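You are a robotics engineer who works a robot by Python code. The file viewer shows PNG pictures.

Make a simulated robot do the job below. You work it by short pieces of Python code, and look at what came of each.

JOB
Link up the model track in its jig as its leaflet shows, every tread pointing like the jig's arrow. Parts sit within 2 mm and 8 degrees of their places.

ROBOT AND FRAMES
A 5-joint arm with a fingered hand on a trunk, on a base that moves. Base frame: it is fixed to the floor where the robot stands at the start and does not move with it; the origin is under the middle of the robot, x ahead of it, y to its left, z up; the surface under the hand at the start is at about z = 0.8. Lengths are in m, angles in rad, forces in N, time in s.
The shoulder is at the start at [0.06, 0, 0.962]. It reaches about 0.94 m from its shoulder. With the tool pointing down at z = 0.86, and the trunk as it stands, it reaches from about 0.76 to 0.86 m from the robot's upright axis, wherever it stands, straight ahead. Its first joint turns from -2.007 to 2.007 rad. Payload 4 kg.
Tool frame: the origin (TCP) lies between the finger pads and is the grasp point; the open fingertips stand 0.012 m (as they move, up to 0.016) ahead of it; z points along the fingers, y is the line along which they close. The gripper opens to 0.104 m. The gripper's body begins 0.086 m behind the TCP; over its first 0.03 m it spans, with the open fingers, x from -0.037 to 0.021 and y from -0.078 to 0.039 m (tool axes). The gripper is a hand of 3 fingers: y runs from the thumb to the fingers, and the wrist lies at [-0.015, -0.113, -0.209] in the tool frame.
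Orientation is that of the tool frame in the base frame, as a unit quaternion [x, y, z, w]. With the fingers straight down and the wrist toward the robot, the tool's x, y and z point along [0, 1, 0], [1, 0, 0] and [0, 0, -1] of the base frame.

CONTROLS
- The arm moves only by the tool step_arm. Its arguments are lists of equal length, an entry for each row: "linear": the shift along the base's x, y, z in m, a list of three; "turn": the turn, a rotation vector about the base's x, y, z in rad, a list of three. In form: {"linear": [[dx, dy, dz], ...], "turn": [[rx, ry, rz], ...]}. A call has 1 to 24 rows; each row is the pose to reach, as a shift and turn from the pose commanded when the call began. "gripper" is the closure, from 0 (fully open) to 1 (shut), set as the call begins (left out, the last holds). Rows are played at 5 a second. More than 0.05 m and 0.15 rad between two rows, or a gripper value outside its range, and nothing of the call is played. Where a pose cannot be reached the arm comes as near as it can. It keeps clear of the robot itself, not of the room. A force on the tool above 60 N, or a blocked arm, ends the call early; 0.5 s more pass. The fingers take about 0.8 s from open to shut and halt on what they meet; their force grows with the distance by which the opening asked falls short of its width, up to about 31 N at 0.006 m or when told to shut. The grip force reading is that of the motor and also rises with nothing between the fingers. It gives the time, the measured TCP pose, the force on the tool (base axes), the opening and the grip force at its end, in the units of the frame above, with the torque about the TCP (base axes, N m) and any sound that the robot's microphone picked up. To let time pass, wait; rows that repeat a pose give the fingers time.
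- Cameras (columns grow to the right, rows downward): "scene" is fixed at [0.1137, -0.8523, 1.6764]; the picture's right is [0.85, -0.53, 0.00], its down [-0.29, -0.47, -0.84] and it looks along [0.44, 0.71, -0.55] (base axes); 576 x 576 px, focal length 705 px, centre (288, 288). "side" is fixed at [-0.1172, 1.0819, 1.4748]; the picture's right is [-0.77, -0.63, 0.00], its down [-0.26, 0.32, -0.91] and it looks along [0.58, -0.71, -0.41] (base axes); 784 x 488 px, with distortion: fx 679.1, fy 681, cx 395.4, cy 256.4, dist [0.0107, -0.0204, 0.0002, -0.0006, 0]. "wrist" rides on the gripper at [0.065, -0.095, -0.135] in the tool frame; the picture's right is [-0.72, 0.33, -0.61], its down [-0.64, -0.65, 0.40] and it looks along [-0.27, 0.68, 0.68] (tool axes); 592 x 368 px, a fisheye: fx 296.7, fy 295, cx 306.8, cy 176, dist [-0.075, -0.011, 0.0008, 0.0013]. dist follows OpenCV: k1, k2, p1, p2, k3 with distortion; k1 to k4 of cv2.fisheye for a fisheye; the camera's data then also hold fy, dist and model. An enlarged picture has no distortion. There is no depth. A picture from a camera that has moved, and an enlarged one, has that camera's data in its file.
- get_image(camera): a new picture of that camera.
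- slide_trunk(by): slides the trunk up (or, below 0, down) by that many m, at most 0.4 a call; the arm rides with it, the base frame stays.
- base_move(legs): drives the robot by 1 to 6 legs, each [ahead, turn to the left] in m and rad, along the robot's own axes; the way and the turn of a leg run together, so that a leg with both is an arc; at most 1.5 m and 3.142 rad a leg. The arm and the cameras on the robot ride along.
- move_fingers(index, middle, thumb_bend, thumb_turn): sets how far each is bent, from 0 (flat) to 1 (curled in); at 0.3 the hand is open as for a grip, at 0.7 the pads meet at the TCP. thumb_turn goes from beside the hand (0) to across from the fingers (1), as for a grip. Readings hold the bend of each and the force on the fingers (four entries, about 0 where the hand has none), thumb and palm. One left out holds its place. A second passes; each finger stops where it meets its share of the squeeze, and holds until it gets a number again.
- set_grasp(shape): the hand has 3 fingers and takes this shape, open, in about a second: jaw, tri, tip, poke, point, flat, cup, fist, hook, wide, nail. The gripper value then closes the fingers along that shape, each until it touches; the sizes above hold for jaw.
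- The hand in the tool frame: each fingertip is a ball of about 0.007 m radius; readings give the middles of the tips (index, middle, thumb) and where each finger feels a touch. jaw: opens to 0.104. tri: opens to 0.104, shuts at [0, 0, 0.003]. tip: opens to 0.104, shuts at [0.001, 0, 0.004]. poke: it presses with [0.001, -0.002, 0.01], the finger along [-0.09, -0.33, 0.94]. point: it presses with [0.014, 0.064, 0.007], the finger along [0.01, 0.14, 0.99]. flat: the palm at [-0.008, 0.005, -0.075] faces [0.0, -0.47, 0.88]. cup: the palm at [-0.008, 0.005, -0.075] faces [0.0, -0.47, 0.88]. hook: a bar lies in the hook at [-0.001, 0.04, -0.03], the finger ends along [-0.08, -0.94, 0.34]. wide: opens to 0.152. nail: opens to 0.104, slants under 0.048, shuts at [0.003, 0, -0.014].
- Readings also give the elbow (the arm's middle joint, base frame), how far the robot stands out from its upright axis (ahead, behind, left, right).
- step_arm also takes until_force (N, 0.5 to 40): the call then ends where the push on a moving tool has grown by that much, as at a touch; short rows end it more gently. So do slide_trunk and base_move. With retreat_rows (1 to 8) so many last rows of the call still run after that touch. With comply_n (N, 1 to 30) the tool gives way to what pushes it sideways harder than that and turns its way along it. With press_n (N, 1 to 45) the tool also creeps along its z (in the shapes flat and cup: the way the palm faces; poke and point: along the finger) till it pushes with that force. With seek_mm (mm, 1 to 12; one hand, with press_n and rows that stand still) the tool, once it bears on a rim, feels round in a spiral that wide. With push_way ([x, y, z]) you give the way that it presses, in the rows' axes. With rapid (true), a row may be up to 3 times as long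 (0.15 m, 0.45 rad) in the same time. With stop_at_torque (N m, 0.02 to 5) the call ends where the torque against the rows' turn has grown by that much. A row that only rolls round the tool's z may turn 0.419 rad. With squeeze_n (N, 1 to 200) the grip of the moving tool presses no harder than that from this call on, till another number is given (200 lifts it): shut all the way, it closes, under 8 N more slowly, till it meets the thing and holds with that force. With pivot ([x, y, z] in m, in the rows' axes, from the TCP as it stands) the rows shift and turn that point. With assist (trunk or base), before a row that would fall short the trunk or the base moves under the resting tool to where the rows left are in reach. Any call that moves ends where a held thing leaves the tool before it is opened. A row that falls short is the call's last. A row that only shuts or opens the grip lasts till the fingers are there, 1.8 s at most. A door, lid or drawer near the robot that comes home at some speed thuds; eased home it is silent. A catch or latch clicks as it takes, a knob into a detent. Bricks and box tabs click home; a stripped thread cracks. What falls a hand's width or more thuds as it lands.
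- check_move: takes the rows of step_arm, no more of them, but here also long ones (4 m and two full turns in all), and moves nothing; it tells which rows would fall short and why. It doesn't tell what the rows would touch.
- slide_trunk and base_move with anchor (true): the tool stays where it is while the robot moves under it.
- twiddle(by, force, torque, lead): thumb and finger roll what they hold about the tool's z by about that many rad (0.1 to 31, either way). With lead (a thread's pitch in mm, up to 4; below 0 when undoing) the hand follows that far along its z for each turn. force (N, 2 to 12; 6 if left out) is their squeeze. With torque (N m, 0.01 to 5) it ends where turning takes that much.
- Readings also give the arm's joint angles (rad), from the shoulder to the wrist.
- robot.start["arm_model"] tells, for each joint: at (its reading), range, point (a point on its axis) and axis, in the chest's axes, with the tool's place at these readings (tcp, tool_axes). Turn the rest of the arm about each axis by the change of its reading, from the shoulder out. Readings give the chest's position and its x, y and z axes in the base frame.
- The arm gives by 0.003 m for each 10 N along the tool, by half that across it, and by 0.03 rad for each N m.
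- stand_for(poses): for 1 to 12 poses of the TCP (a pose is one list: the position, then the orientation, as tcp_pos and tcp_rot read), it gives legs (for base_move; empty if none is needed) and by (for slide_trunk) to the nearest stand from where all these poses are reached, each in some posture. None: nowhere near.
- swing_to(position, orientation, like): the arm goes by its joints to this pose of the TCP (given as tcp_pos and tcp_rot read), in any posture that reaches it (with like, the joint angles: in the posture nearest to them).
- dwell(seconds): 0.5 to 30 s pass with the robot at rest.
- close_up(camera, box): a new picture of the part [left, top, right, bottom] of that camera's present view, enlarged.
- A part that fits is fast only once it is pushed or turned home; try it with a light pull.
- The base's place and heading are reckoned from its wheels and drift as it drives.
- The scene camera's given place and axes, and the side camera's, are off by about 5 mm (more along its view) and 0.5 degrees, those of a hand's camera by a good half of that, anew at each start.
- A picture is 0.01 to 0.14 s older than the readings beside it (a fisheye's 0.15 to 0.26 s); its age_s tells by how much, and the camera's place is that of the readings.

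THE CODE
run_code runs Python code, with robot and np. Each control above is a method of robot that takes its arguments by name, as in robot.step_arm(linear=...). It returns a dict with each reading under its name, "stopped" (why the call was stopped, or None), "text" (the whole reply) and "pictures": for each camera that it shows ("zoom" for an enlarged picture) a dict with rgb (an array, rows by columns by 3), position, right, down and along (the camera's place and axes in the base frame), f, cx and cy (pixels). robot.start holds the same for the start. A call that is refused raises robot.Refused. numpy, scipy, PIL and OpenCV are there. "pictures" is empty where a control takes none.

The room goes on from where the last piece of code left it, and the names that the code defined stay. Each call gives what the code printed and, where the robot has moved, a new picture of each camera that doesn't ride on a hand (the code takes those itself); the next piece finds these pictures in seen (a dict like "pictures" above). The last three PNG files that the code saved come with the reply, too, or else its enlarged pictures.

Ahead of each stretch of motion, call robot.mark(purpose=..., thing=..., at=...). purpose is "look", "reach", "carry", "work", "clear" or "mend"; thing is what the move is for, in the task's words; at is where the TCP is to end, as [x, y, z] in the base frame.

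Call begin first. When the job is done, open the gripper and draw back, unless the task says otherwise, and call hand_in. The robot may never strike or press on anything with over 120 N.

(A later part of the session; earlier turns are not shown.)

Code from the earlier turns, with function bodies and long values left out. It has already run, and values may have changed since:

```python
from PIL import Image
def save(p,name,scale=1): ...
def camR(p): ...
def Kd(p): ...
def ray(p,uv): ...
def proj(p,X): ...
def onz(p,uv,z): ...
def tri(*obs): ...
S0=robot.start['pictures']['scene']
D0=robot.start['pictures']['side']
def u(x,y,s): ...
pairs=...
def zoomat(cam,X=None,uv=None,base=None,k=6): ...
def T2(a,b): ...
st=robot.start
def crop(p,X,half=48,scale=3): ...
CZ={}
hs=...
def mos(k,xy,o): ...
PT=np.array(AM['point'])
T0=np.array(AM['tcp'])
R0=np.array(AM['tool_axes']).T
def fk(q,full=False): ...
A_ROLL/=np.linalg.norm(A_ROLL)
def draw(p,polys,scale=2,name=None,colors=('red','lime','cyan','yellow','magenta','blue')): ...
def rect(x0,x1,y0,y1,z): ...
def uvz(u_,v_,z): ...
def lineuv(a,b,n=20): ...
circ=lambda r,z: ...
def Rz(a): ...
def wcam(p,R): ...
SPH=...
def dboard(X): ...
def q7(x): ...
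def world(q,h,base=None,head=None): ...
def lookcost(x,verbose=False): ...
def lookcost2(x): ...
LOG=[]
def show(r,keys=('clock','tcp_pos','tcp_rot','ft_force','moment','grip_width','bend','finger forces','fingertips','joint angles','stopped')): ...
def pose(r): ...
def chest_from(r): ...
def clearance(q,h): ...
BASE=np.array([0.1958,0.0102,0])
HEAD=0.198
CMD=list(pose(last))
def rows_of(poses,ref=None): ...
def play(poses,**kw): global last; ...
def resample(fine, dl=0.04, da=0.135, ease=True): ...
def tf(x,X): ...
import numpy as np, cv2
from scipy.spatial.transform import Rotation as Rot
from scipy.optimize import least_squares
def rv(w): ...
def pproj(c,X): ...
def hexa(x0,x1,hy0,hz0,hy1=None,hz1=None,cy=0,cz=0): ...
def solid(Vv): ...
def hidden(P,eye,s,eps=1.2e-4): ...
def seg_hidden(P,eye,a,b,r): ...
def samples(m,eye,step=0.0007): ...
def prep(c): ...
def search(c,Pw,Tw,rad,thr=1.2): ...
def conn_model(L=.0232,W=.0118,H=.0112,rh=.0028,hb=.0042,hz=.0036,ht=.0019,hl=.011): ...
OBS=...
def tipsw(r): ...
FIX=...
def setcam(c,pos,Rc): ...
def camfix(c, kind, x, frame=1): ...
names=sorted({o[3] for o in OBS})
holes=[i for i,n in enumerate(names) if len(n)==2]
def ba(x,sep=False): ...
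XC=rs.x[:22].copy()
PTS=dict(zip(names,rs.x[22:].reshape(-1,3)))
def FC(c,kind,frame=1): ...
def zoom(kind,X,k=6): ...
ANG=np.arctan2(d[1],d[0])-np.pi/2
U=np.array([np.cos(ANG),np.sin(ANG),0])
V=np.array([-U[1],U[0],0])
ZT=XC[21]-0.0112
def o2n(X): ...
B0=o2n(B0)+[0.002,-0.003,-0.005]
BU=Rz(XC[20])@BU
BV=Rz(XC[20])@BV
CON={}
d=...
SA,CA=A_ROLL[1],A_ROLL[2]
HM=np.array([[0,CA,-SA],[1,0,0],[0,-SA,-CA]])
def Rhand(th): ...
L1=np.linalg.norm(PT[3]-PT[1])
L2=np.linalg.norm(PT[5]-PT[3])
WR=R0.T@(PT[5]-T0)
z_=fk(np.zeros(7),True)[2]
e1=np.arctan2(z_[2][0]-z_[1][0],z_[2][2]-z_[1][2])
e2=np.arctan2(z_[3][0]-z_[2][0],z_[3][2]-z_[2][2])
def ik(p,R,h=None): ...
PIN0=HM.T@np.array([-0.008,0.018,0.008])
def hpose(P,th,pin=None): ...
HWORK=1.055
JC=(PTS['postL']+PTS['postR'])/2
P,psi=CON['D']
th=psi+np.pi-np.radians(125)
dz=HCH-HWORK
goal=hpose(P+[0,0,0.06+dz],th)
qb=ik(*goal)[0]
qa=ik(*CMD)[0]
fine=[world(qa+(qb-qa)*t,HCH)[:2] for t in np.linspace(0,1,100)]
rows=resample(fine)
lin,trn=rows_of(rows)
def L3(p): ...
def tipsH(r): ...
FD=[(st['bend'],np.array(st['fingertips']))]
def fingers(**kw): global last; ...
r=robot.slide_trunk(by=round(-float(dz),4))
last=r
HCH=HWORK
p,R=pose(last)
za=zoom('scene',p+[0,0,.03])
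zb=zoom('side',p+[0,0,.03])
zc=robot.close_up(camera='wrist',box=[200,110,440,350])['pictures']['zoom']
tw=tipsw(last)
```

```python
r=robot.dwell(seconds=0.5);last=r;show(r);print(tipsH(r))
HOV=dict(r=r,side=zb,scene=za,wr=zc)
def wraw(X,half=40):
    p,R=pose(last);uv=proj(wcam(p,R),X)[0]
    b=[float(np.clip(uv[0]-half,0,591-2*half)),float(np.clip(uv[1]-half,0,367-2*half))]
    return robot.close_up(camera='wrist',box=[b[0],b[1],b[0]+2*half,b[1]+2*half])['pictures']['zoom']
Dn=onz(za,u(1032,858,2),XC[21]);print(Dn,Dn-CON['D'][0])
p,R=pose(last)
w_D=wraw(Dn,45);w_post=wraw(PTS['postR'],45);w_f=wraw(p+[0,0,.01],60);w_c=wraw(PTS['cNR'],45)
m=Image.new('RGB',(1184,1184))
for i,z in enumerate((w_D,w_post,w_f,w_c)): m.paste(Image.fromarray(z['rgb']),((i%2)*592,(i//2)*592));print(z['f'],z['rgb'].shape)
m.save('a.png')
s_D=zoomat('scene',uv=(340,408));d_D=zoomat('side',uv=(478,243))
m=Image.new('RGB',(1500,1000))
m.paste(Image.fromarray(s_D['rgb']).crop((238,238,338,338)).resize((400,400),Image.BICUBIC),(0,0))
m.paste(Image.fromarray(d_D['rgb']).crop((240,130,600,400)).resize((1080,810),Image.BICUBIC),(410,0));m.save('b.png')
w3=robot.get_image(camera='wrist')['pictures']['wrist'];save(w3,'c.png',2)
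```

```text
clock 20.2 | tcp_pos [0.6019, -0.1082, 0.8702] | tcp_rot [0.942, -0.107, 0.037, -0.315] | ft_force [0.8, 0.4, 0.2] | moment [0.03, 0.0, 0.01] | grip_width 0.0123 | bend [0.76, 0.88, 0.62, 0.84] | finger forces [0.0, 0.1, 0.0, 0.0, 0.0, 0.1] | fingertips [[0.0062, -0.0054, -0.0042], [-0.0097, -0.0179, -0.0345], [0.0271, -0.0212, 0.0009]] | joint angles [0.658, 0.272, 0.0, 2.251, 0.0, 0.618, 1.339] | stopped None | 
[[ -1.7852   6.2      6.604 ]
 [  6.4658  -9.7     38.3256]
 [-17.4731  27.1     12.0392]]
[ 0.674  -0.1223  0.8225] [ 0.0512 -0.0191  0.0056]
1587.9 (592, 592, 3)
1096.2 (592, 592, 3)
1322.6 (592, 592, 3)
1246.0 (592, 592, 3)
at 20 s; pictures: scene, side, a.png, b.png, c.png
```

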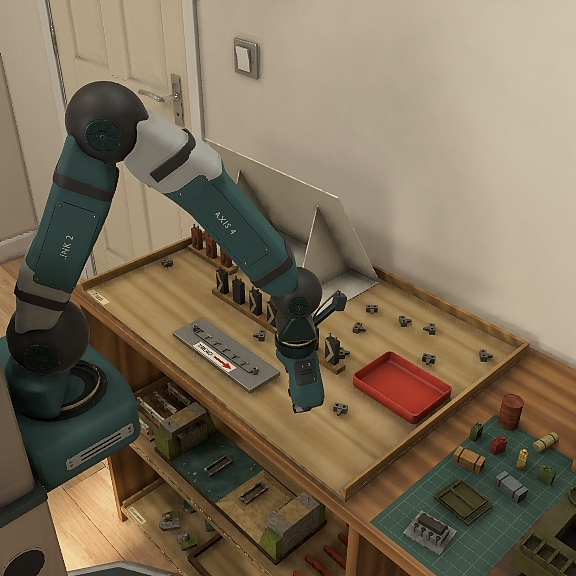

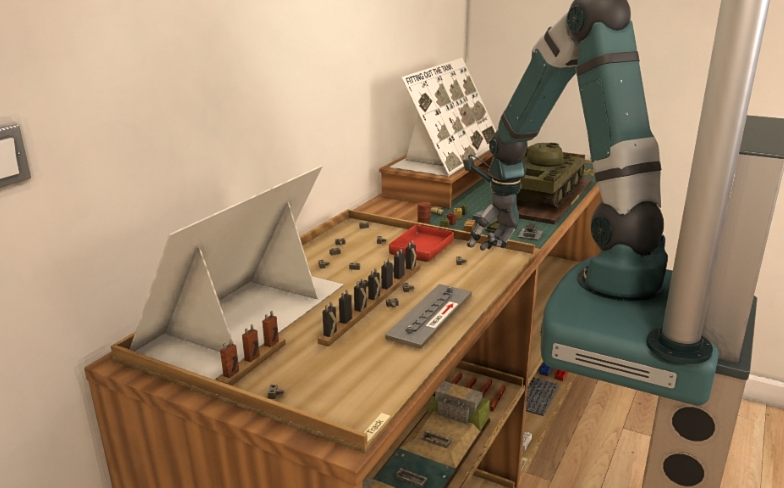

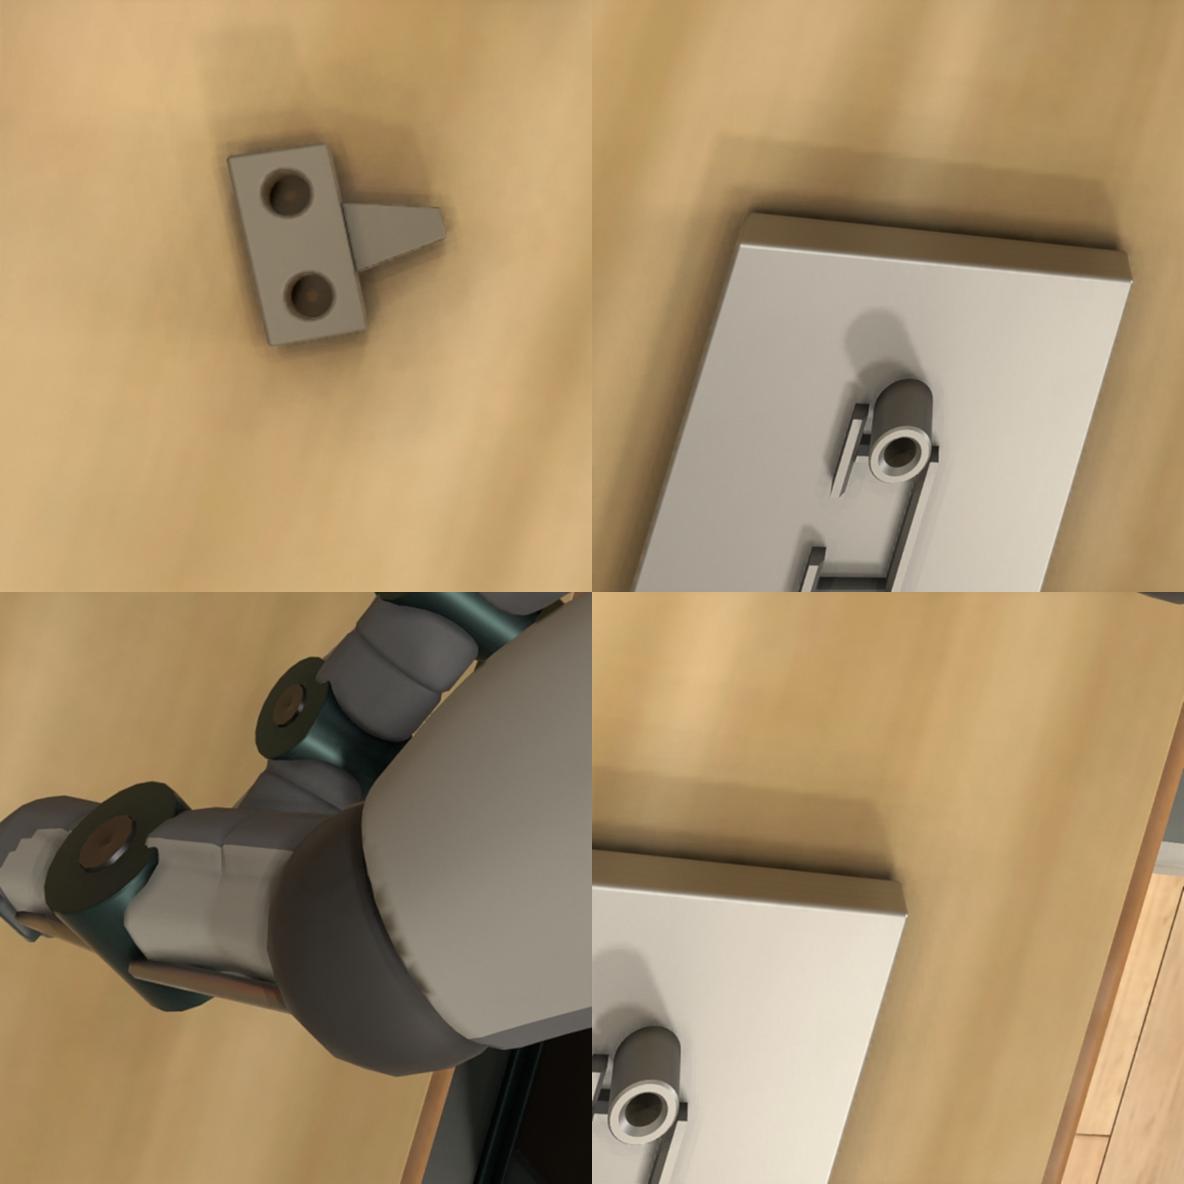

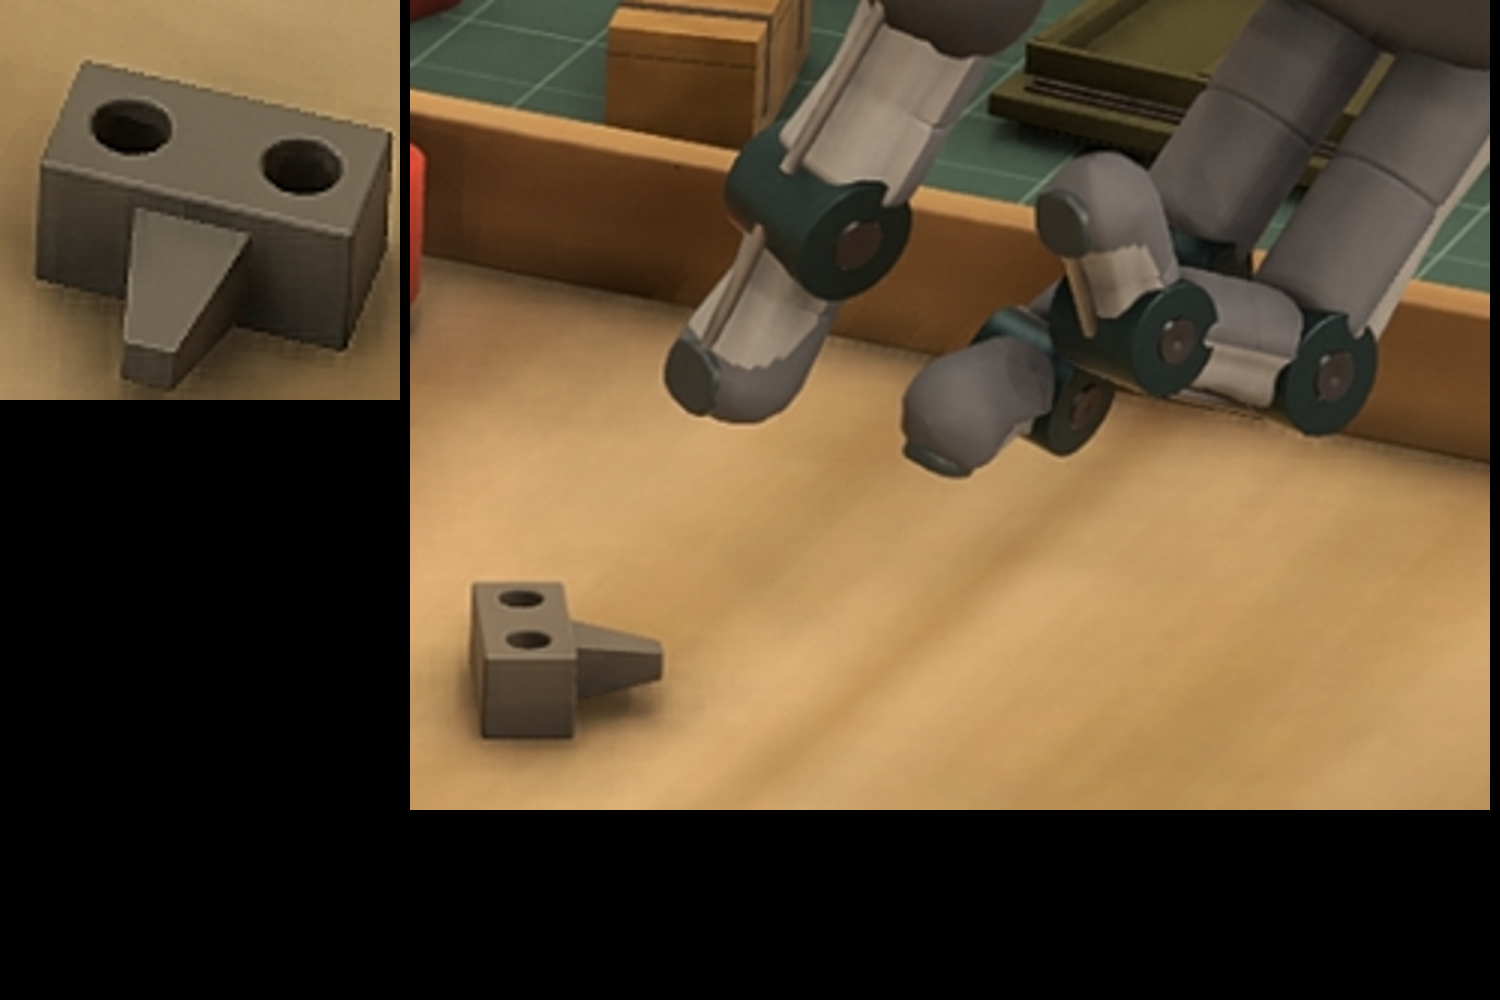

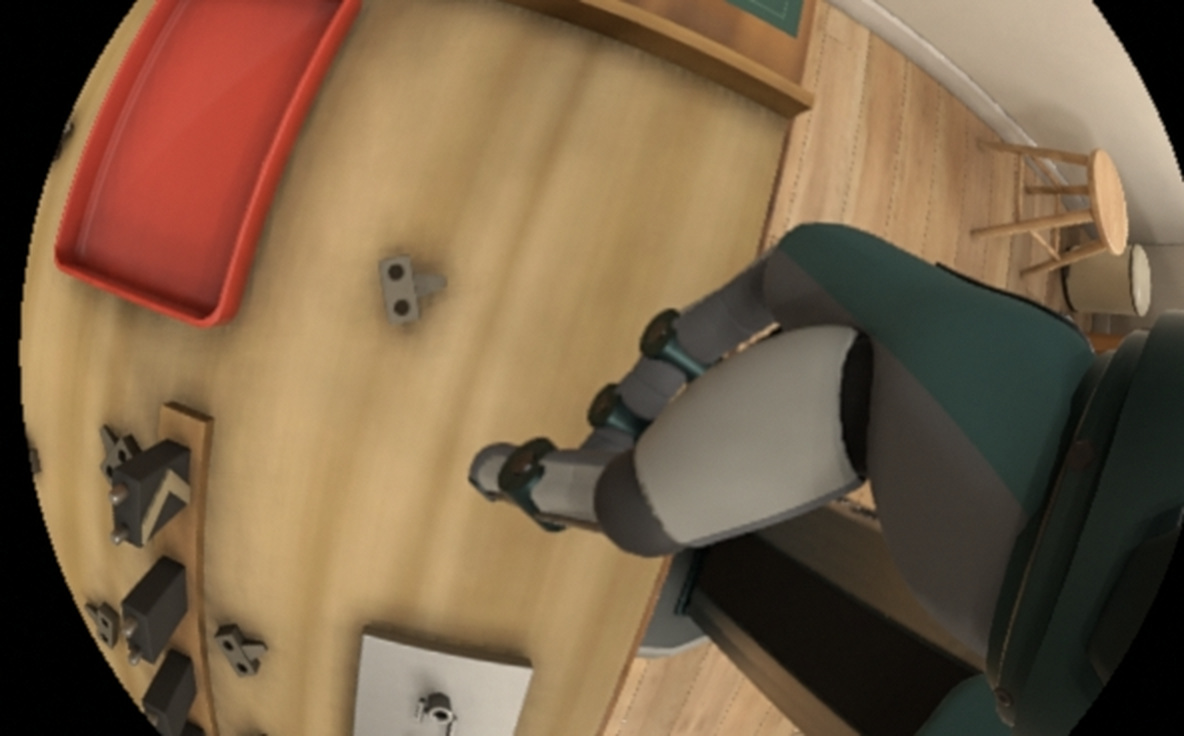

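```python
sd=lambda x,y:(240+(x-410+.5)/3-.5,130+(y+.5)/3-.5)
sc=lambda x,y:(238+(x+.5)/4-.5,238+(y+.5)/4-.5)
OBS=[o for o in OBS if not(o[1]=='wrist' and o[2]==0 and o[3] in('C0','C1'))]
OBS+=[(s_D,'scene',1,'N0',sc(131,127)),(s_D,'scene',1,'N1',sc(302,167)),(d_D,'side',1,'N0',sd(528,640)),(d_D,'side',1,'N1',sd(521,599)),(w_D,'wrist',2,'N0',(310,295)),(w_D,'wrist',2,'N1',(287,193)),
      (w_post,'wrist',2,'postR',(900-592,454)),(w_post,'wrist',2,'cFR',(740-592,245)),(w_post,'wrist',2,'cNR',(1131-592,281))]
t2=tipsw(last)
FIX=[f for i,f in enumerate(FIX) if i!=7]+[(d_D,'side',1,t2[0],sd(957,418)),(d_D,'side',1,t2[1],sd(1103,207)),(d_D,'side',1,t2[2],sd(748,365)),(HOV['wr'],'wrist',1,pose(last)[0]+pose(last)[1]@np.array([0.0264,-0.0221,0.002]),u(292,527,2))]
def runba():
    global names,holes,XC,PTS
    names=sorted({o[3] for o in OBS});init=[]
    for n in names:
        ob=[(FC(o[0],o[1]),o[4]) for o in OBS if o[3]==n and o[1]!='wrist'];init.append(tri(*ob)[0] if len(ob)>1 else onz(*ob[0],XC[21]))
    holes=[i for i,n in enumerate(names) if len(n)==2]
    rs=least_squares(ba,np.r_[XC,np.ravel(init)],loss='soft_l1',x_scale=0.003);XC=rs.x[:22].copy();print(XC)
    a,b=ba(rs.x,True);print(np.abs(a).max(),a.std());print(b.T.round(1))
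    print([(o[2],o[3],np.round(e,1).tolist()) for o,e in zip(OBS,a) if o[1]=='wrist'])
    PTS=dict(zip(names,rs.x[22:].reshape(-1,3)));print({k:PTS[k] for k in pairs});print(np.linalg.norm(PTS['postL']-PTS['postR']))
def ba(x,sep=False):
    Pn=x[22:].reshape(-1,3);res=[];r2=[]
    for c,kind,fr,n,px in OBS:
        cc=camfix(c,kind,x,fr);X=Pn[names.index(n)];res.append((pproj(cc,X)[0]-px)*np.linalg.norm(X-cc['position'])/c['f']*1000/((0.4 if fr==2 else 1.2) if kind=='wrist' else .25))
    for c,kind,fr,X,px in FIX:
        cc=camfix(c,kind,x,fr)
        if fr==0: X=Rz(x[20])@X+[x[18],x[19],0]
        r2.append((pproj(cc,X)[0]-px)*np.linalg.norm(X-cc['position'])/c['f']*1000/(.4 if kind=='wrist' else (.5 if X[2]<.95 else 1.2)))
    pr=np.r_[x[0:3]/.006,x[3:6]/.009,x[6:9]/.006,x[9:12]/.009,x[12:15]/.003,x[15:18]/.005,(Pn[holes,2]-x[21])/.0001]
    if sep: return np.array(res),np.array(r2)
    return np.r_[np.ravel(res),np.ravel(r2),pr]
runba()
p,R=pose(last);toH=lambda X:HM@R.T@(X-p)*1000
dD=FC(d_D,'side');wf=FC(HOV['wr'],'wrist')
def onx(c,px,x):
    o,v=ray(c,px);o=toH(o);v=HM@R.T@v;return o+v*(x-o[1])/v[1]
print('index DIP cap from wrist',[onx(wf,u(492,390,2),x) for x in (13,15,17)],'from side',[onx(dD,sd(1085,408),x) for x in (-3,-1,1)])
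print('index PIP cap from wrist',[onx(wf,u(597,253,2),x) for x in (16,18,20)])
print('middle PIP cap',[onx(dD,sd(1335,377),x) for x in (-26,-23,-20)],'DIP',[onx(dD,sd(1178,341),x) for x in (-21,-19,-17)])
```

```text
[ 0.0145 -0.0059 -0.0061 -0.      0.001   0.003  -0.0014 -0.0098 -0.0029 -0.     -0.0006  0.0098 -0.0012  0.0012 -0.002   0.0077 -0.007  -0.0151 -0.0039
  0.0079 -0.0163  0.8231]
7.581369122874948 1.1084645231962988
[[ 0.8  0.3 -0.7 -0.2  0.5  2.3 -0.3 -0.5 -0.7 -0.5 -1.4 -0.9 -2.   0.6 -2.2  0.9]
 [ 0.2  0.5 -0.4  0.1  1.1  0.6  0.1 -0.3  0.3  0.7 -0.   0.6  0.9 -0.4 -1.5 -1.5]]
[(1, 'J0', [-0.8, -0.3]), (1, 'J1', [-1.0, -0.6]), (1, 'I0', [-0.6, 0.1]), (1, 'I1', [-0.8, 0.0]), (1, 'K0', [-0.5, -1.6]), (1, 'K1', [-0.4, -1.3]), (1, 'A0', [2.4, 2.1]), (1, 'A1', [2.5, 2.3]), (1, 'cFL', [1.3, -0.6]), (0, 'B0', [-0.8, 0.3]), (0, 'B1', [-0.2, -0.5]), (0, 'postR', [-0.2, 0.8]), (0, 'cFR', [-1.0, -0.2]), (0, 'cNR', [-0.3, 0.4]), (0, 'tip', [0.6, -0.1]), (0, 'A0', [1.8, -0.6]), (0, 'A1', [1.1, -0.6]), (2, 'N0', [6.5, 0.7]), (2, 'N1', [7.6, 0.6]), (2, 'postR', [-5.1, -0.1]), (2, 'cFR', [-0.7, -2.7]), (2, 'cNR', [-1.8, 1.1])]
{'postL': array([0.5653, 0.2087, 0.8346]), 'postR': array([0.5989, 0.0296, 0.8346]), 'cNL': array([0.5235, 0.2289, 0.8225]), 'cFL': array([0.5968, 0.2431, 0.8225]), 'cFR': array([0.64  , 0.0093, 0.8228]), 'cNR': array([ 0.5674, -0.0052,  0.8226]), 'tip': array([0.567 , 0.0639, 0.8233])}
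0.1821905104762899
index DIP cap from wrist [array([13.6232, 13.    , -0.8573]), array([13.2135, 15.    ,  5.449 ]), array([12.8038, 17.    , 11.7553])] from side [array([12.3666, -3.    ,  7.7258]), array([14.4939, -1.    ,  6.4733]), array([16.6212,  1.    ,  5.2209])]
index PIP cap from wrist [array([39.681 , 16.    ,  4.4729]), array([38.1999, 18.    , 10.945 ]), array([36.7189, 20.    , 17.4172])]
middle PIP cap [array([ 31.4833, -26.    ,  14.6032]), array([ 34.815 , -23.    ,  12.7003]), array([ 38.1466, -20.    ,  10.7973])] DIP [array([  8.6777, -21.    ,  23.6831]), array([ 10.8381, -19.    ,  22.4407]), array([ 12.9985, -17.    ,  21.1983])]
at 20 s; pictures: none, as the robot has not moved
```

```python
def fingerocc(r=None):
    """rough capsules of the hand, base frame"""
    return []
def fit(model,views,p,R,dof='xyzw',rads=(10,6,4,2.5),occ=(),prior=None,wts=None,verbose=False):
    idx=[{'x':0,'y':1,'z':2,'a':3,'b':4,'w':5}[c] for c in dof];p=np.array(p,float);p_in,R_in=p.copy(),R.copy()
    for rad in rads:
        data=[]
        for vi,c in enumerate(views):
            eye=R.T@(c['position']-p);P,T,W=samples(model,eye);Pw=P@R.T+p
            ok=np.ones(len(P),bool)
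            for o in occ:
                if isinstance(o,dict): ok&=~hidden((Pw-o['p'])@o['R'],o['R'].T@(c['position']-o['p']),o['s'],-3e-4)
                else: ok&=~seg_hidden(Pw,c['position'],*o)
            if ok.sum()<3: data.append(None);continue
            P,T,W,Pw=P[ok],T[ok],W[ok],Pw[ok];mm=np.linalg.norm(eye)/c['f']*1000
            q,n,ok,w=search(c,Pw,T@R.T,max(2.5,rad*min(2.2,0.3/mm)))
            data.append((c,P[ok],q[ok],n[ok],(W*w)[ok]*(wts[vi] if wts else 1),mm) if ok.sum()>2 else None)
        def res(x,sep=False):
            d=np.zeros(6);d[idx]=x;Rn=rv(d[3:]*.05)@R;pn=p+d[:3]*.001;o=[]
            for D in data:
                if D is None: o.append(np.zeros(0));continue
                c,P,q,n,w,mm=D;e=((pproj(c,P@Rn.T+pn)-q)*n).sum(1)*mm
                o.append(e if sep else e*w)
            if sep: return o
            if prior is not None: o.append(np.r_[(pn-p_in)*1000/prior[0],Rot.from_matrix(Rn@R_in.T).as_rotvec()/prior[1]]*.15)
            return np.concatenate(o)
        rs=least_squares(res,np.zeros(len(idx)),loss='cauchy',f_scale=max(0.12,rad*0.06))
        d=np.zeros(6);d[idx]=rs.x;e=res(rs.x,True);R=rv(d[3:]*.05)@R;p=p+d[:3]*.001
    info=[(len(x),round(float(np.median(abs(x))),2) if len(x) else None) for x in e]
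    if verbose: print('fit',info)
    return p,R,info
def overlay(views,items,name='a.png',centre=None,span=0.05,size=520,cols=3,gain=1.25):
    m=Image.new('RGB',(size*min(cols,len(views)),size*((len(views)+cols-1)//cols)))
    for i,c in enumerate(views):
        X=items[0][1] if centre is None else centre;q=pproj(c,X)[0];half=span/2*c['f']/np.linalg.norm(X-c['position']);s=size/(2*half)
        M=np.array([[s,0,size/2-s*q[0]],[0,s,size/2-s*q[1]]])
        im=cv2.warpAffine(np.clip(255*(c['rgb']/255.)**0.75*gain*.9,0,255).astype(np.uint8),M,(size,size),flags=cv2.INTER_CUBIC)
        for j,(mod,p,R) in enumerate(items):
            col=[(0,255,0),(0,255,255),(255,0,255),(255,255,0)][j%4]
            P=mod if isinstance(mod,np.ndarray) else samples(mod,R.T@(c['position']-p))[0]
            for x,y in (pproj(c,P@R.T+p)-q)*s+size/2: cv2.circle(im,(int(round(x*8)),int(round(y*8))),8,col,-1,cv2.LINE_AA,3)
        m.paste(Image.fromarray(im),((i%cols)*size,(i//cols)*size))
    m.save(name)
CM=conn_model()
def yaw(R): return np.arctan2(R[1,0],R[0,0])
a,b=PTS['N0'],PTS['N1'];d=b-a;pD=(a+b)/2-[0,0,.0056];RD=Rz(np.arctan2(d[1],d[0])-np.pi/2)
vs=[FC(s_D,'scene'),FC(d_D,'side')];pD,RD,_=fit(CM,vs,pD,RD,verbose=True);print(pD,np.degrees(yaw(RD)-ANG))
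wv=FC(w_D,'wrist');x0=onz(wv,(298,244),pD[2]+.0056)-[0,0,.0056]
pW,RW,_=fit(CM,[wv],x0,RD,verbose=True);print(pW,np.degrees(yaw(RW)-ANG))
overlay(vs+[wv],[(CM,pD,RD),(CM,pW,RW)],span=.04)
print(w_D['along'],w_post['along'],w3['along'],w_D['cx'],w_D['cy'],w_post['cx'],w_post['cy'])
print('fisheye vs zoom',ray(w3,u(396,271,2))[1],ray(w_D,(287,193))[1],ray(w3,u(440,709,2))[1],ray(w_post,(308,454))[1])
```

```text
fit [(315, 0.08), (297, 0.18)]
[ 0.6807 -0.1262  0.8175] -151.4609654854644
fit [(202, 0.08)]
[ 0.6829 -0.1253  0.8195] -149.98204134980324
[-0.2915 -0.0751 -0.9536] [-0.2915 -0.0751 -0.9536] [-0.2915 -0.0751 -0.9536] 908.1 421.6 710.4 -398.1
fisheye vs zoom [ 0.0982 -0.0261 -0.9948] [ 0.0953 -0.0239 -0.9952] [-0.2492  0.5841 -0.7725] [-0.2542  0.5928 -0.7642]
at 20 s; pictures: a.png
```

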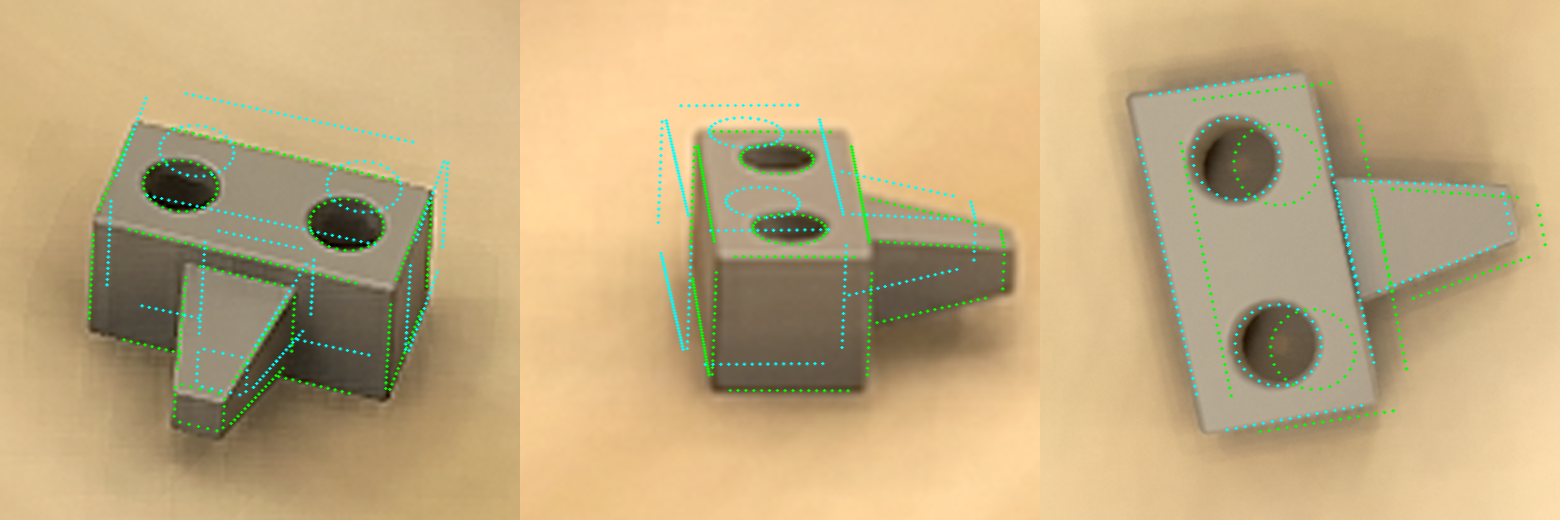

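```python
def pnp(obs,c0):
    def rr(x,sep=False):
        o=[]
        for c,X,px in obs:
            cc=setcam(c,c['position']+x[:3],rv(x[3:])@camR(c));o.append((pproj(cc,X)[0]-px)*np.linalg.norm(X-cc['position'])/c['f']*1000)
        return np.ravel(o)
    rs=least_squares(rr,np.zeros(6),x_scale=.001);return rs.x,rs.fun.reshape(-1,2)
def fixedtri(n): return tri(*[(FC(o[0],o[1]),o[4]) for o in OBS if o[3]==n and o[1]!='wrist'])[0]
w_C=wraw(PTS['C0'],35);w_7=wraw(np.array([0.735,-0.005,0.87]),45);w_G=wraw(PTS['G0'],25)
m=Image.new('RGB',(1184,592))
for i,z in enumerate((w_C,w_7)): m.paste(Image.fromarray(z['rgb']),((i%2)*592,(i//2)*592));print(z['f'],z['rgb'].shape)
m.save('a.png')
obs=[(o[0],fixedtri(o[3]),np.array(o[4])) for o in OBS if o[1]=='wrist' and o[2]==2]
x,e=pnp(obs,w_D);print(x,e.T);print('in hand frame',HM@pose(last)[1].T@x[:3],HM@pose(last)[1].T@x[3:])
# zoom against fisheye
yy,xx=np.mgrid[0:592,0:592];
def warp_to(z,f):
    d=np.c_[(xx.ravel()-z['cx'])/z['f'],(yy.ravel()-z['cy'])/z['f'],np.ones(xx.size)]@camR(z).T+z['position']
    q=proj(f,d).astype(np.float32);return cv2.remap(f['rgb'],q[:,0].reshape(592,592),q[:,1].reshape(592,592),cv2.INTER_CUBIC)
m=Image.new('RGB',(1184,592))
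for i,z in enumerate((w_D,w_post)):
    a=warp_to(z,w3);g1=cv2.cvtColor(a,cv2.COLOR_RGB2GRAY).astype(np.float32);g2=cv2.GaussianBlur(cv2.cvtColor(z['rgb'],cv2.COLOR_RGB2GRAY).astype(np.float32),(0,0),3)
    print(cv2.phaseCorrelate(g1,g2));m.paste(Image.fromarray((a//2+z['rgb']//2)),(592*i,0))
m.save('b.png')
```

```text
687.8 (592, 592, 3)
307.1 (592, 592, 3)
[ 0.0022 -0.0003 -0.0009  0.0076  0.007  -0.005 ] [[-0.0205  0.0323 -0.2304 -0.0008  0.2462]
 [ 0.1814 -0.0714  0.0744 -0.0067 -0.1746]]
in hand frame [-0.0002  0.0022 -0.0009] [-0.0085  0.0058 -0.005 ]
((0.012827897835222757, 0.00858215384948835), 0.8352240119086372)
((0.09480407609657959, -0.011640639284735244), 0.42724384354485406)
at 20 s; pictures: a.png, b.png
```

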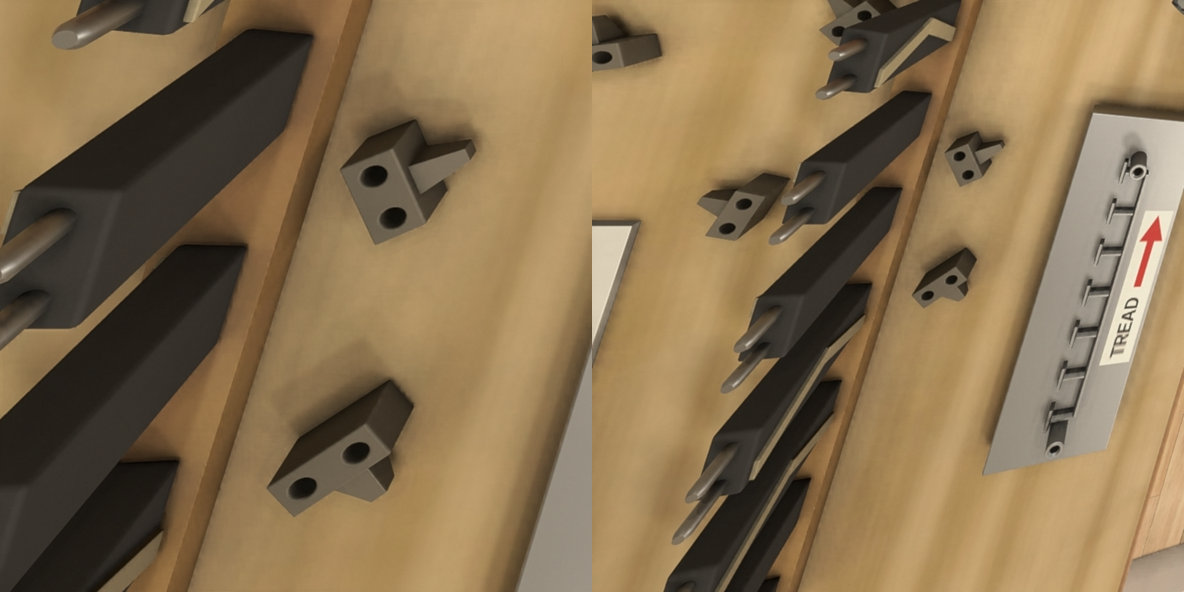

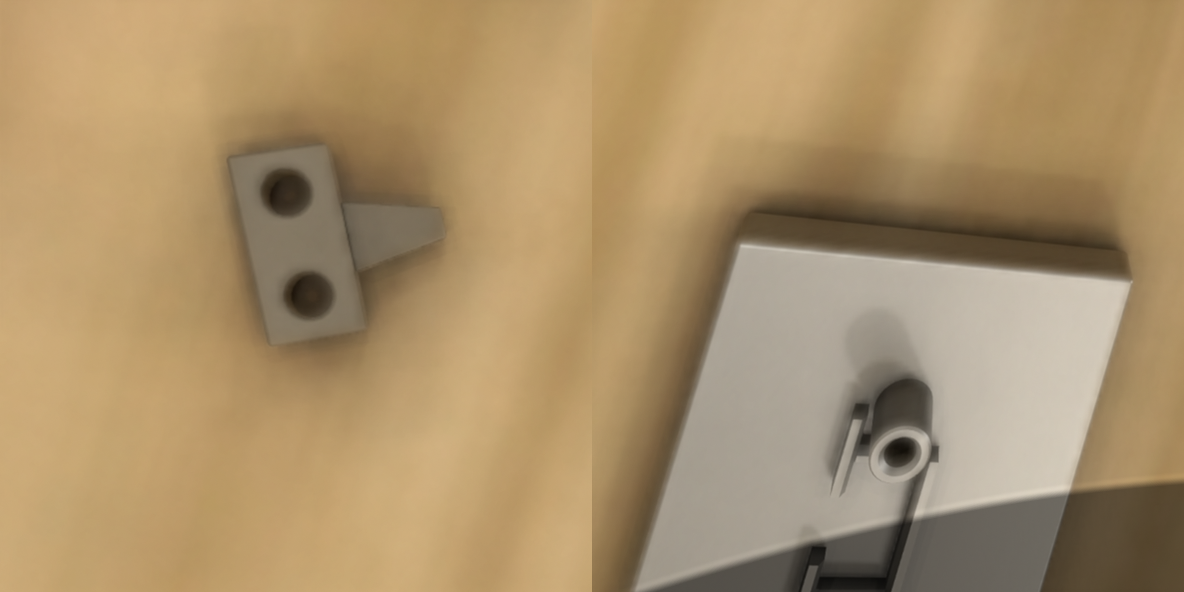

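```python
OBS+=[(w_C,'wrist',2,'B0',(302,487)),(w_C,'wrist',2,'B1',(356,452)),(w_C,'wrist',2,'C1',(373,175)),(w_C,'wrist',2,'C0',(392,217)),(w_7,'wrist',2,'cFL',(984-592,474)),(w_7,'wrist',2,'postL',(1055-592,449)),(w_7,'wrist',2,'tip',(1158-592,215))]
def ba(x,sep=False):
    Pn=x[22:].reshape(-1,3);res=[];r2=[]
    for c,kind,fr,n,px in OBS:
        cc=camfix(c,kind,x,fr);X=Pn[names.index(n)];v=X-cc['position'];dep=v@cc['along']
        res.append((pproj(cc,X)[0]-px)*dep/c['f']*1000*(dep/np.linalg.norm(v))/((0.3 if fr>=2 else 4) if kind=='wrist' else .25))
    for c,kind,fr,X,px in FIX:
        cc=camfix(c,kind,x,fr)
        if fr==0: X=Rz(x[20])@X+[x[18],x[19],0]
        r2.append((pproj(cc,X)[0]-px)*np.linalg.norm(X-cc['position'])/c['f']*1000/(.4 if kind=='wrist' else (.5 if X[2]<.95 else 3)))
    pr=np.r_[x[0:3]/.006,x[3:6]/.009,x[6:9]/.006,x[9:12]/.009,x[12:15]/.003,x[15:18]/.005,(Pn[holes,2]-x[21])/.0001]
    if sep: return np.array(res),np.array(r2)
    return np.r_[np.ravel(res),np.ravel(r2),pr]
runba()
```

```text
[ 0.0004 -0.002  -0.0022 -0.0023  0.0004 -0.0078  0.002  -0.0045 -0.0018  0.0016 -0.0022  0.0022 -0.0012  0.     -0.0012  0.0023 -0.005  -0.0065 -0.0009
 -0.0038  0.0028  0.8227]
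2.0005994718413254 0.5049048211216055
[[ 0.4  0.2  0.2 -0.2  0.   1.  -1.2  0.8  1.  -0.4 -0.8 -0.8 -0.5  1.8 -0.6  0.2]
 [ 0.2  0.3  0.   0.   0.2  0.3 -0.4  0.1  0.3  0.2 -0.1  0.2  1.1 -0.1 -1.4  0.4]]
[(1, 'J0', [-1.6, -1.1]), (1, 'J1', [-1.6, -1.1]), (1, 'I0', [-1.4, -0.7]), (1, 'I1', [-1.5, -0.8]), (1, 'K0', [-1.3, -1.6]), (1, 'K1', [-1.3, -1.6]), (1, 'A0', [1.4, 0.9]), (1, 'A1', [1.4, 0.9]), (1, 'cFL', [0.7, -0.5]), (0, 'B0', [-0.1, -0.0]), (0, 'B1', [0.0, -0.2]), (0, 'postR', [0.0, 0.1]), (0, 'cFR', [-0.0, -0.1]), (0, 'cNR', [0.0, -0.0]), (0, 'tip', [0.1, -0.0]), (0, 'A0', [0.4, -0.2]), (0, 'A1', [0.3, -0.2]), (2, 'N0', [-0.1, 0.2]), (2, 'N1', [0.1, -0.0]), (2, 'postR', [-0.8, -0.1]), (2, 'cFR', [-0.0, -1.0]), (2, 'cNR', [0.2, 0.0]), (2, 'B0', [0.2, 0.1]), (2, 'B1', [0.1, 0.0]), (2, 'C1', [0.4, 0.3]), (2, 'C0', [0.6, 0.2]), (2, 'cFL', [-2.0, -0.2]), (2, 'postL', [-1.3, 0.2]), (2, 'tip', [0.3, 0.1])]
{'postL': array([0.5632, 0.2075, 0.8342]), 'postR': array([0.5988, 0.0289, 0.8343]), 'cNL': array([0.5212, 0.2273, 0.8222]), 'cFL': array([0.5945, 0.2423, 0.8222]), 'cFR': array([0.6404, 0.0089, 0.8223]), 'cNR': array([ 0.5676, -0.0058,  0.8224]), 'tip': array([0.5664, 0.0628, 0.8229])}
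0.18204310963272283
at 20 s; pictures: none, as the robot has not moved
```

```python
d=PTS['postL']-PTS['postR'];ANG=np.arctan2(d[1],d[0])-np.pi/2;U=np.array([np.cos(ANG),np.sin(ANG),0]);V=np.array([-U[1],U[0],0]);print('desk angle',np.degrees(ANG))
def fitdims(mk,x0,sets,rads=(3,2.5,2.5)):
    # sets: list of [views,p,R]; joint fit of dimensions and planar poses
    x=np.array(x0,float)
    for rad in rads:
        m0=mk(*x);data=[]
        for si,(views,p,R) in enumerate(sets):
            for c in views:
                eye=R.T@(c['position']-p);P,T,W=samples(m0,eye);J=[]
                good=True
                for j in range(len(x)):
                    x2=x.copy();x2[j]+=2e-7;P2=samples(mk(*x2),eye)[0]
                    if len(P2)!=len(P): good=False;break
                    J.append((P2-P)/2e-7)
                if not good: continue
                mm=np.linalg.norm(eye)/c['f']*1000;q,n,ok,w=search(c,P@R.T+p,T@R.T,max(2.5,rad*min(2.2,.3/mm)))
                data.append((si,c,P[ok],np.array(J)[:,ok],q[ok],n[ok],(W*w)[ok],mm))
        def res(y):
            o=[]
            for si,c,P,J,q,n,w,mm in data:
                e=y[len(x)+4*si:len(x)+4*si+4];Pn=P+np.tensordot(y[:len(x)]*.001,J,1)
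                o.append(((pproj(c,Pn@(Rz(e[3]*.05)@sets[si][2]).T+sets[si][1]+e[:3]*.001)-q)*n).sum(1)*mm*w)
            return np.r_[np.concatenate(o),y*.02]
        rs=least_squares(res,np.zeros(len(x)+4*len(sets)),loss='cauchy',f_scale=.15);y=rs.x
        for si,s in enumerate(sets): e=y[len(x)+4*si:len(x)+4*si+4];s[1]=s[1]+e[:3]*.001;s[2]=Rz(e[3]*.05)@s[2]
        x=x+y[:len(x)]*.001;print(x*1000,np.median(abs(rs.fun)))
    return x
sets=[];ks=[]
for k in 'ABCGHIJLN':
    a,b=PTS[k+'0'],PTS[k+'1'];d=b-a;psi=np.arctan2(d[1],d[0])-np.pi/2
    ref=CON['D' if k=='N' else k][1]
    if np.cos(psi-ref)<0: psi+=np.pi
    vs=[FC(s_D,'scene'),FC(d_D,'side'),FC(w_D,'wrist')] if k=='N' else [FC(CZ[k]['a'],'scene'),FC(CZ[k]['b'],'side')]
    p,R,info=fit(CM,vs,(a+b)/2-[0,0,.0056],Rz(psi));sets.append([vs,p,R]);ks.append(k)
CD=fitdims(conn_model,[.0232,.0121,.0112,.0029,.0042,.0036,.0019,.0116],sets)
CM=conn_model(*CD)
for k,s in zip(ks,sets): CON['D' if k=='N' else k]=(s[1],yaw(s[2]));print(k,s[1],round(s[1]@U,4),round(s[1]@V,4),round(np.degrees(yaw(s[2])-ANG),1))
overlay(sets[-1][0],[(CM,sets[-1][1],sets[-1][2])],span=.04)
```

```text
desk angle 11.266541203573933
[23.5711 11.7624 11.5742  2.78    4.4486  3.8194  1.9493 11.9404] 0.06842033465822708
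[23.5775 11.7438 11.5829  2.7767  4.4364  3.844   1.9512 11.9537] 0.0681137185106013
[23.577  11.7435 11.5836  2.7767  4.439   3.838   1.9519 11.9526] 0.06818953848308303
A [0.6251 0.4899 0.8168] 0.7088 0.3583 -151.2
B [0.6716 0.1295 0.8167] 0.6839 -0.0042 133.4
C [0.6926 0.0583 0.8167] 0.6906 -0.0781 -147.2
G [0.8498 0.0492 0.8168] 0.8431 -0.1178 -69.4
H [0.9167 0.0878 0.8167] 0.9162 -0.093 -134.6
I [0.9435 0.0176 0.8167] 0.9288 -0.1671 -36.0
J [ 0.9762 -0.0347  0.8168] 0.9507 -0.2247 131.0
L [ 1.0026 -0.1523  0.8167] 0.9535 -0.3453 -48.6
N [ 0.6826 -0.1262  0.8169] 0.6447 -0.2571 -152.3
at 20 s; pictures: a.png
```

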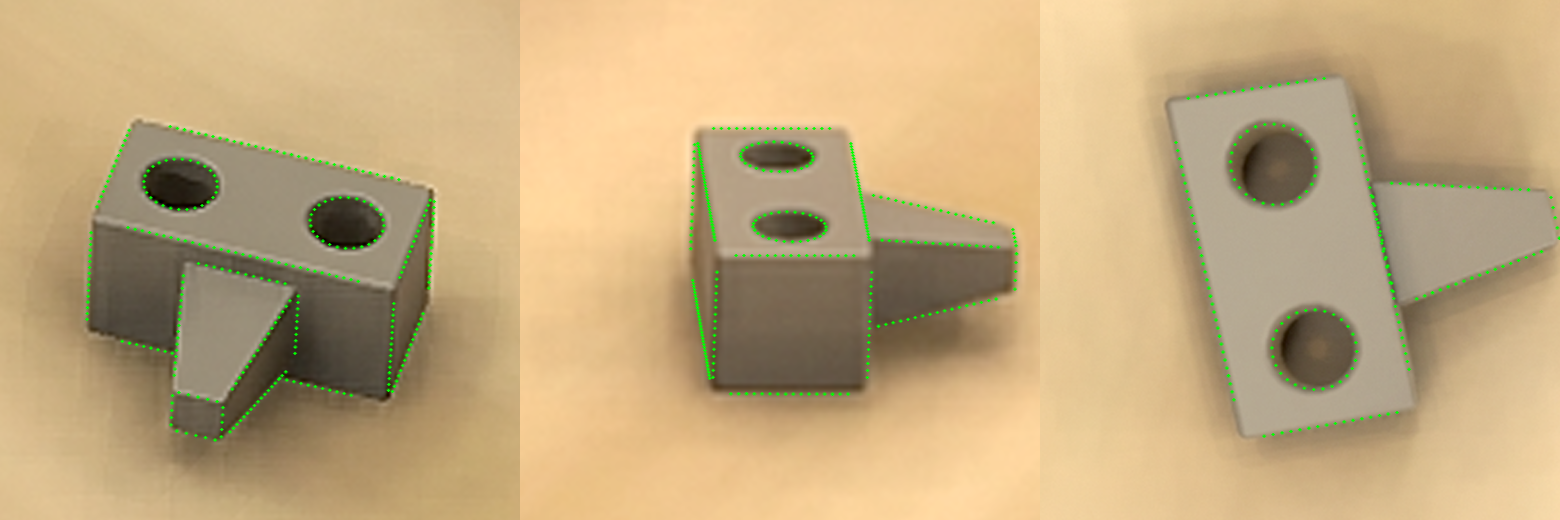

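```python
CH=0.0115;CW=0.012;ZT=0.8168-0.00578
def Hp(P,th,cH,tilt=None):
    R=Rhand(th)
    if tilt is not None: R=rv(tilt)@R
    return P-R@HM.T@cH,R
def theta(R): s=R@HM[0];return np.arctan2(s[1],s[0])
def wrap(a): return (a+np.pi)%(2*np.pi)-np.pi
def smooth(t): t=np.clip(t,0,1);return t*t*(3-2*t)
def arc(goal,cH,zclear=None,up=0.0,down=0.0,n=160,start=None,dth=None):
    """flowing path of the held point from the commanded pose to goal: rises first, turns on the way, comes down upright"""
    p0,R0_=start or CMD;p1,R1=goal;c=HM.T@cH;A=p0+R0_@c;B=p1+R1@c
    t0,t1=theta(R0_),theta(R1)
    if dth is None:
        qa,qb=ik(p0,R0_)[0],ik(p1,R1)[0];dth=-(qb[6]-qa[6])-(qb[0]-qa[0]);dth=wrap(t1-t0)+2*np.pi*round((dth-wrap(t1-t0))/(2*np.pi))
    E0=Rot.from_matrix(Rhand(t0).T@R0_).as_rotvec();E1=Rot.from_matrix(Rhand(t1).T@R1).as_rotvec()
    zc=max(A[2],B[2]) if zclear is None else max(zclear,A[2],B[2])
    a=0.16 if up else 0.;b=0.16 if down else 0.;out=[]
    for t in np.linspace(0,1,n):
        f=smooth((t-a)/(1-a-b));X=A+(B-A)*f
        if zclear is not None:
            X[2]=zc-(zc-A[2])*(1-np.clip(t/0.36,0,1))**2-(zc-B[2])*(1-np.clip((1-t)/0.36,0,1))**2
        R=Rhand(t0+dth*f)@rv(E0+(E1-E0)*f);out.append((X-R@c,R))
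    return out
def check(fine):
    Q=np.array([ik(p,R)[0] for p,R in fine[::4]]);dd=max(ik(p,R)[1] for p,R in fine[::4])
    print('reach',round(dd,3),'q4max',Q[:,3].max().round(2),'q2min',Q[:,1].min().round(2),'roll',Q[:,6].min().round(2),Q[:,6].max().round(2),'jump',abs(np.diff(Q[:,6])).max().round(2))
    return dd<0.6965 and Q[:,3].max()<2.55 and abs(Q[:,6]).max()<2.99 and abs(np.diff(Q[:,6])).max()<1
def go(fine,dl=0.04,da=0.135,hold=1,**kw):
    rows=resample(fine,dl,da);rows=rows+[rows[-1]]*hold
    while rows:
        r=play(rows[:24],**kw);rows=rows[24:]
        if r['stopped']: print('STOPPED',r['stopped']);break
    return r
def settle(t=0.5):
    global last
    last=robot.dwell(seconds=t);return last
def err(): p,R=pose(last);return ((p-CMD[0])*1000).round(1),Rot.from_matrix(R@CMD[1].T).as_rotvec().round(4)
G2=np.array([-0.0156,-0.0045,0.0105-0.010+CH/2])
P,psi=CON['D'];goal=Hp(P+[0,0,0.022],psi,G2)
fine=arc(goal,G2);assert check(fine)
robot.mark(purpose='reach',thing='track connector',at=L3(Hp(P,psi,G2)[0]))
r=fingers(index=0.777,thumb_bend=0.42,thumb_turn=1.0)
r=go(fine,squeeze_n=12);settle();show(last);print(tipsH(last),err())
def look(X,half=42):
    return [zoom('scene',X),zoom('side',X),FC(wraw(X,half),'wrist')]
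vs=look(P+[0,0,.012]);p,R=pose(last)
overlay(vs,[(CM,P,Rz(psi)),(np.array(last['fingertips']),p,R)],centre=P+[0,0,.018],span=.09)
```

```text
reach 0.419 q4max 2.25 q2min 0.27 roll 1.35 2.04 jump 0.03
bend [0.77, 0.91, 0.47, 0.99] forces [0.1, 0.0, 0.0, 0.0, 0.1, 0.0] grasp 0.1 w 0.0241 stop None
[[-1.6, 5.1, 10.6], [11.8, -8.9, 42.6], [-37.4, 0.1, 24.9]]
clock 23.7 | tcp_pos [0.6709, -0.1419, 0.8337] | tcp_rot [0.856, -0.408, 0.136, -0.286] | ft_force [-0.8, -0.2, 0.7] | moment [0.03, 0.02, 0.02] | grip_width 0.0234 | bend [0.77, 0.95, 0.47, 0.99] | finger forces [0.1, 0.0, 0.1, 0.0, 0.1, 0.1] | fingertips [[0.0051, -0.0077, -0.0075], [-0.0094, -0.0121, -0.0487], [0.0001, -0.0449, 0.0026]] | joint angles [0.628, 0.473, 0.0, 2.068, 0.0, 0.604, 2.032] | stopped None | 
[[ -1.6362   5.1     10.6237]
 [ 19.6435  -9.4     46.1761]
 [-37.4242   0.1     24.9439]] (array([-2.4, -2.4,  1.1]), array([-0.0003,  0.0012,  0.0006]))
at 24 s; pictures: scene, side, a.png
```

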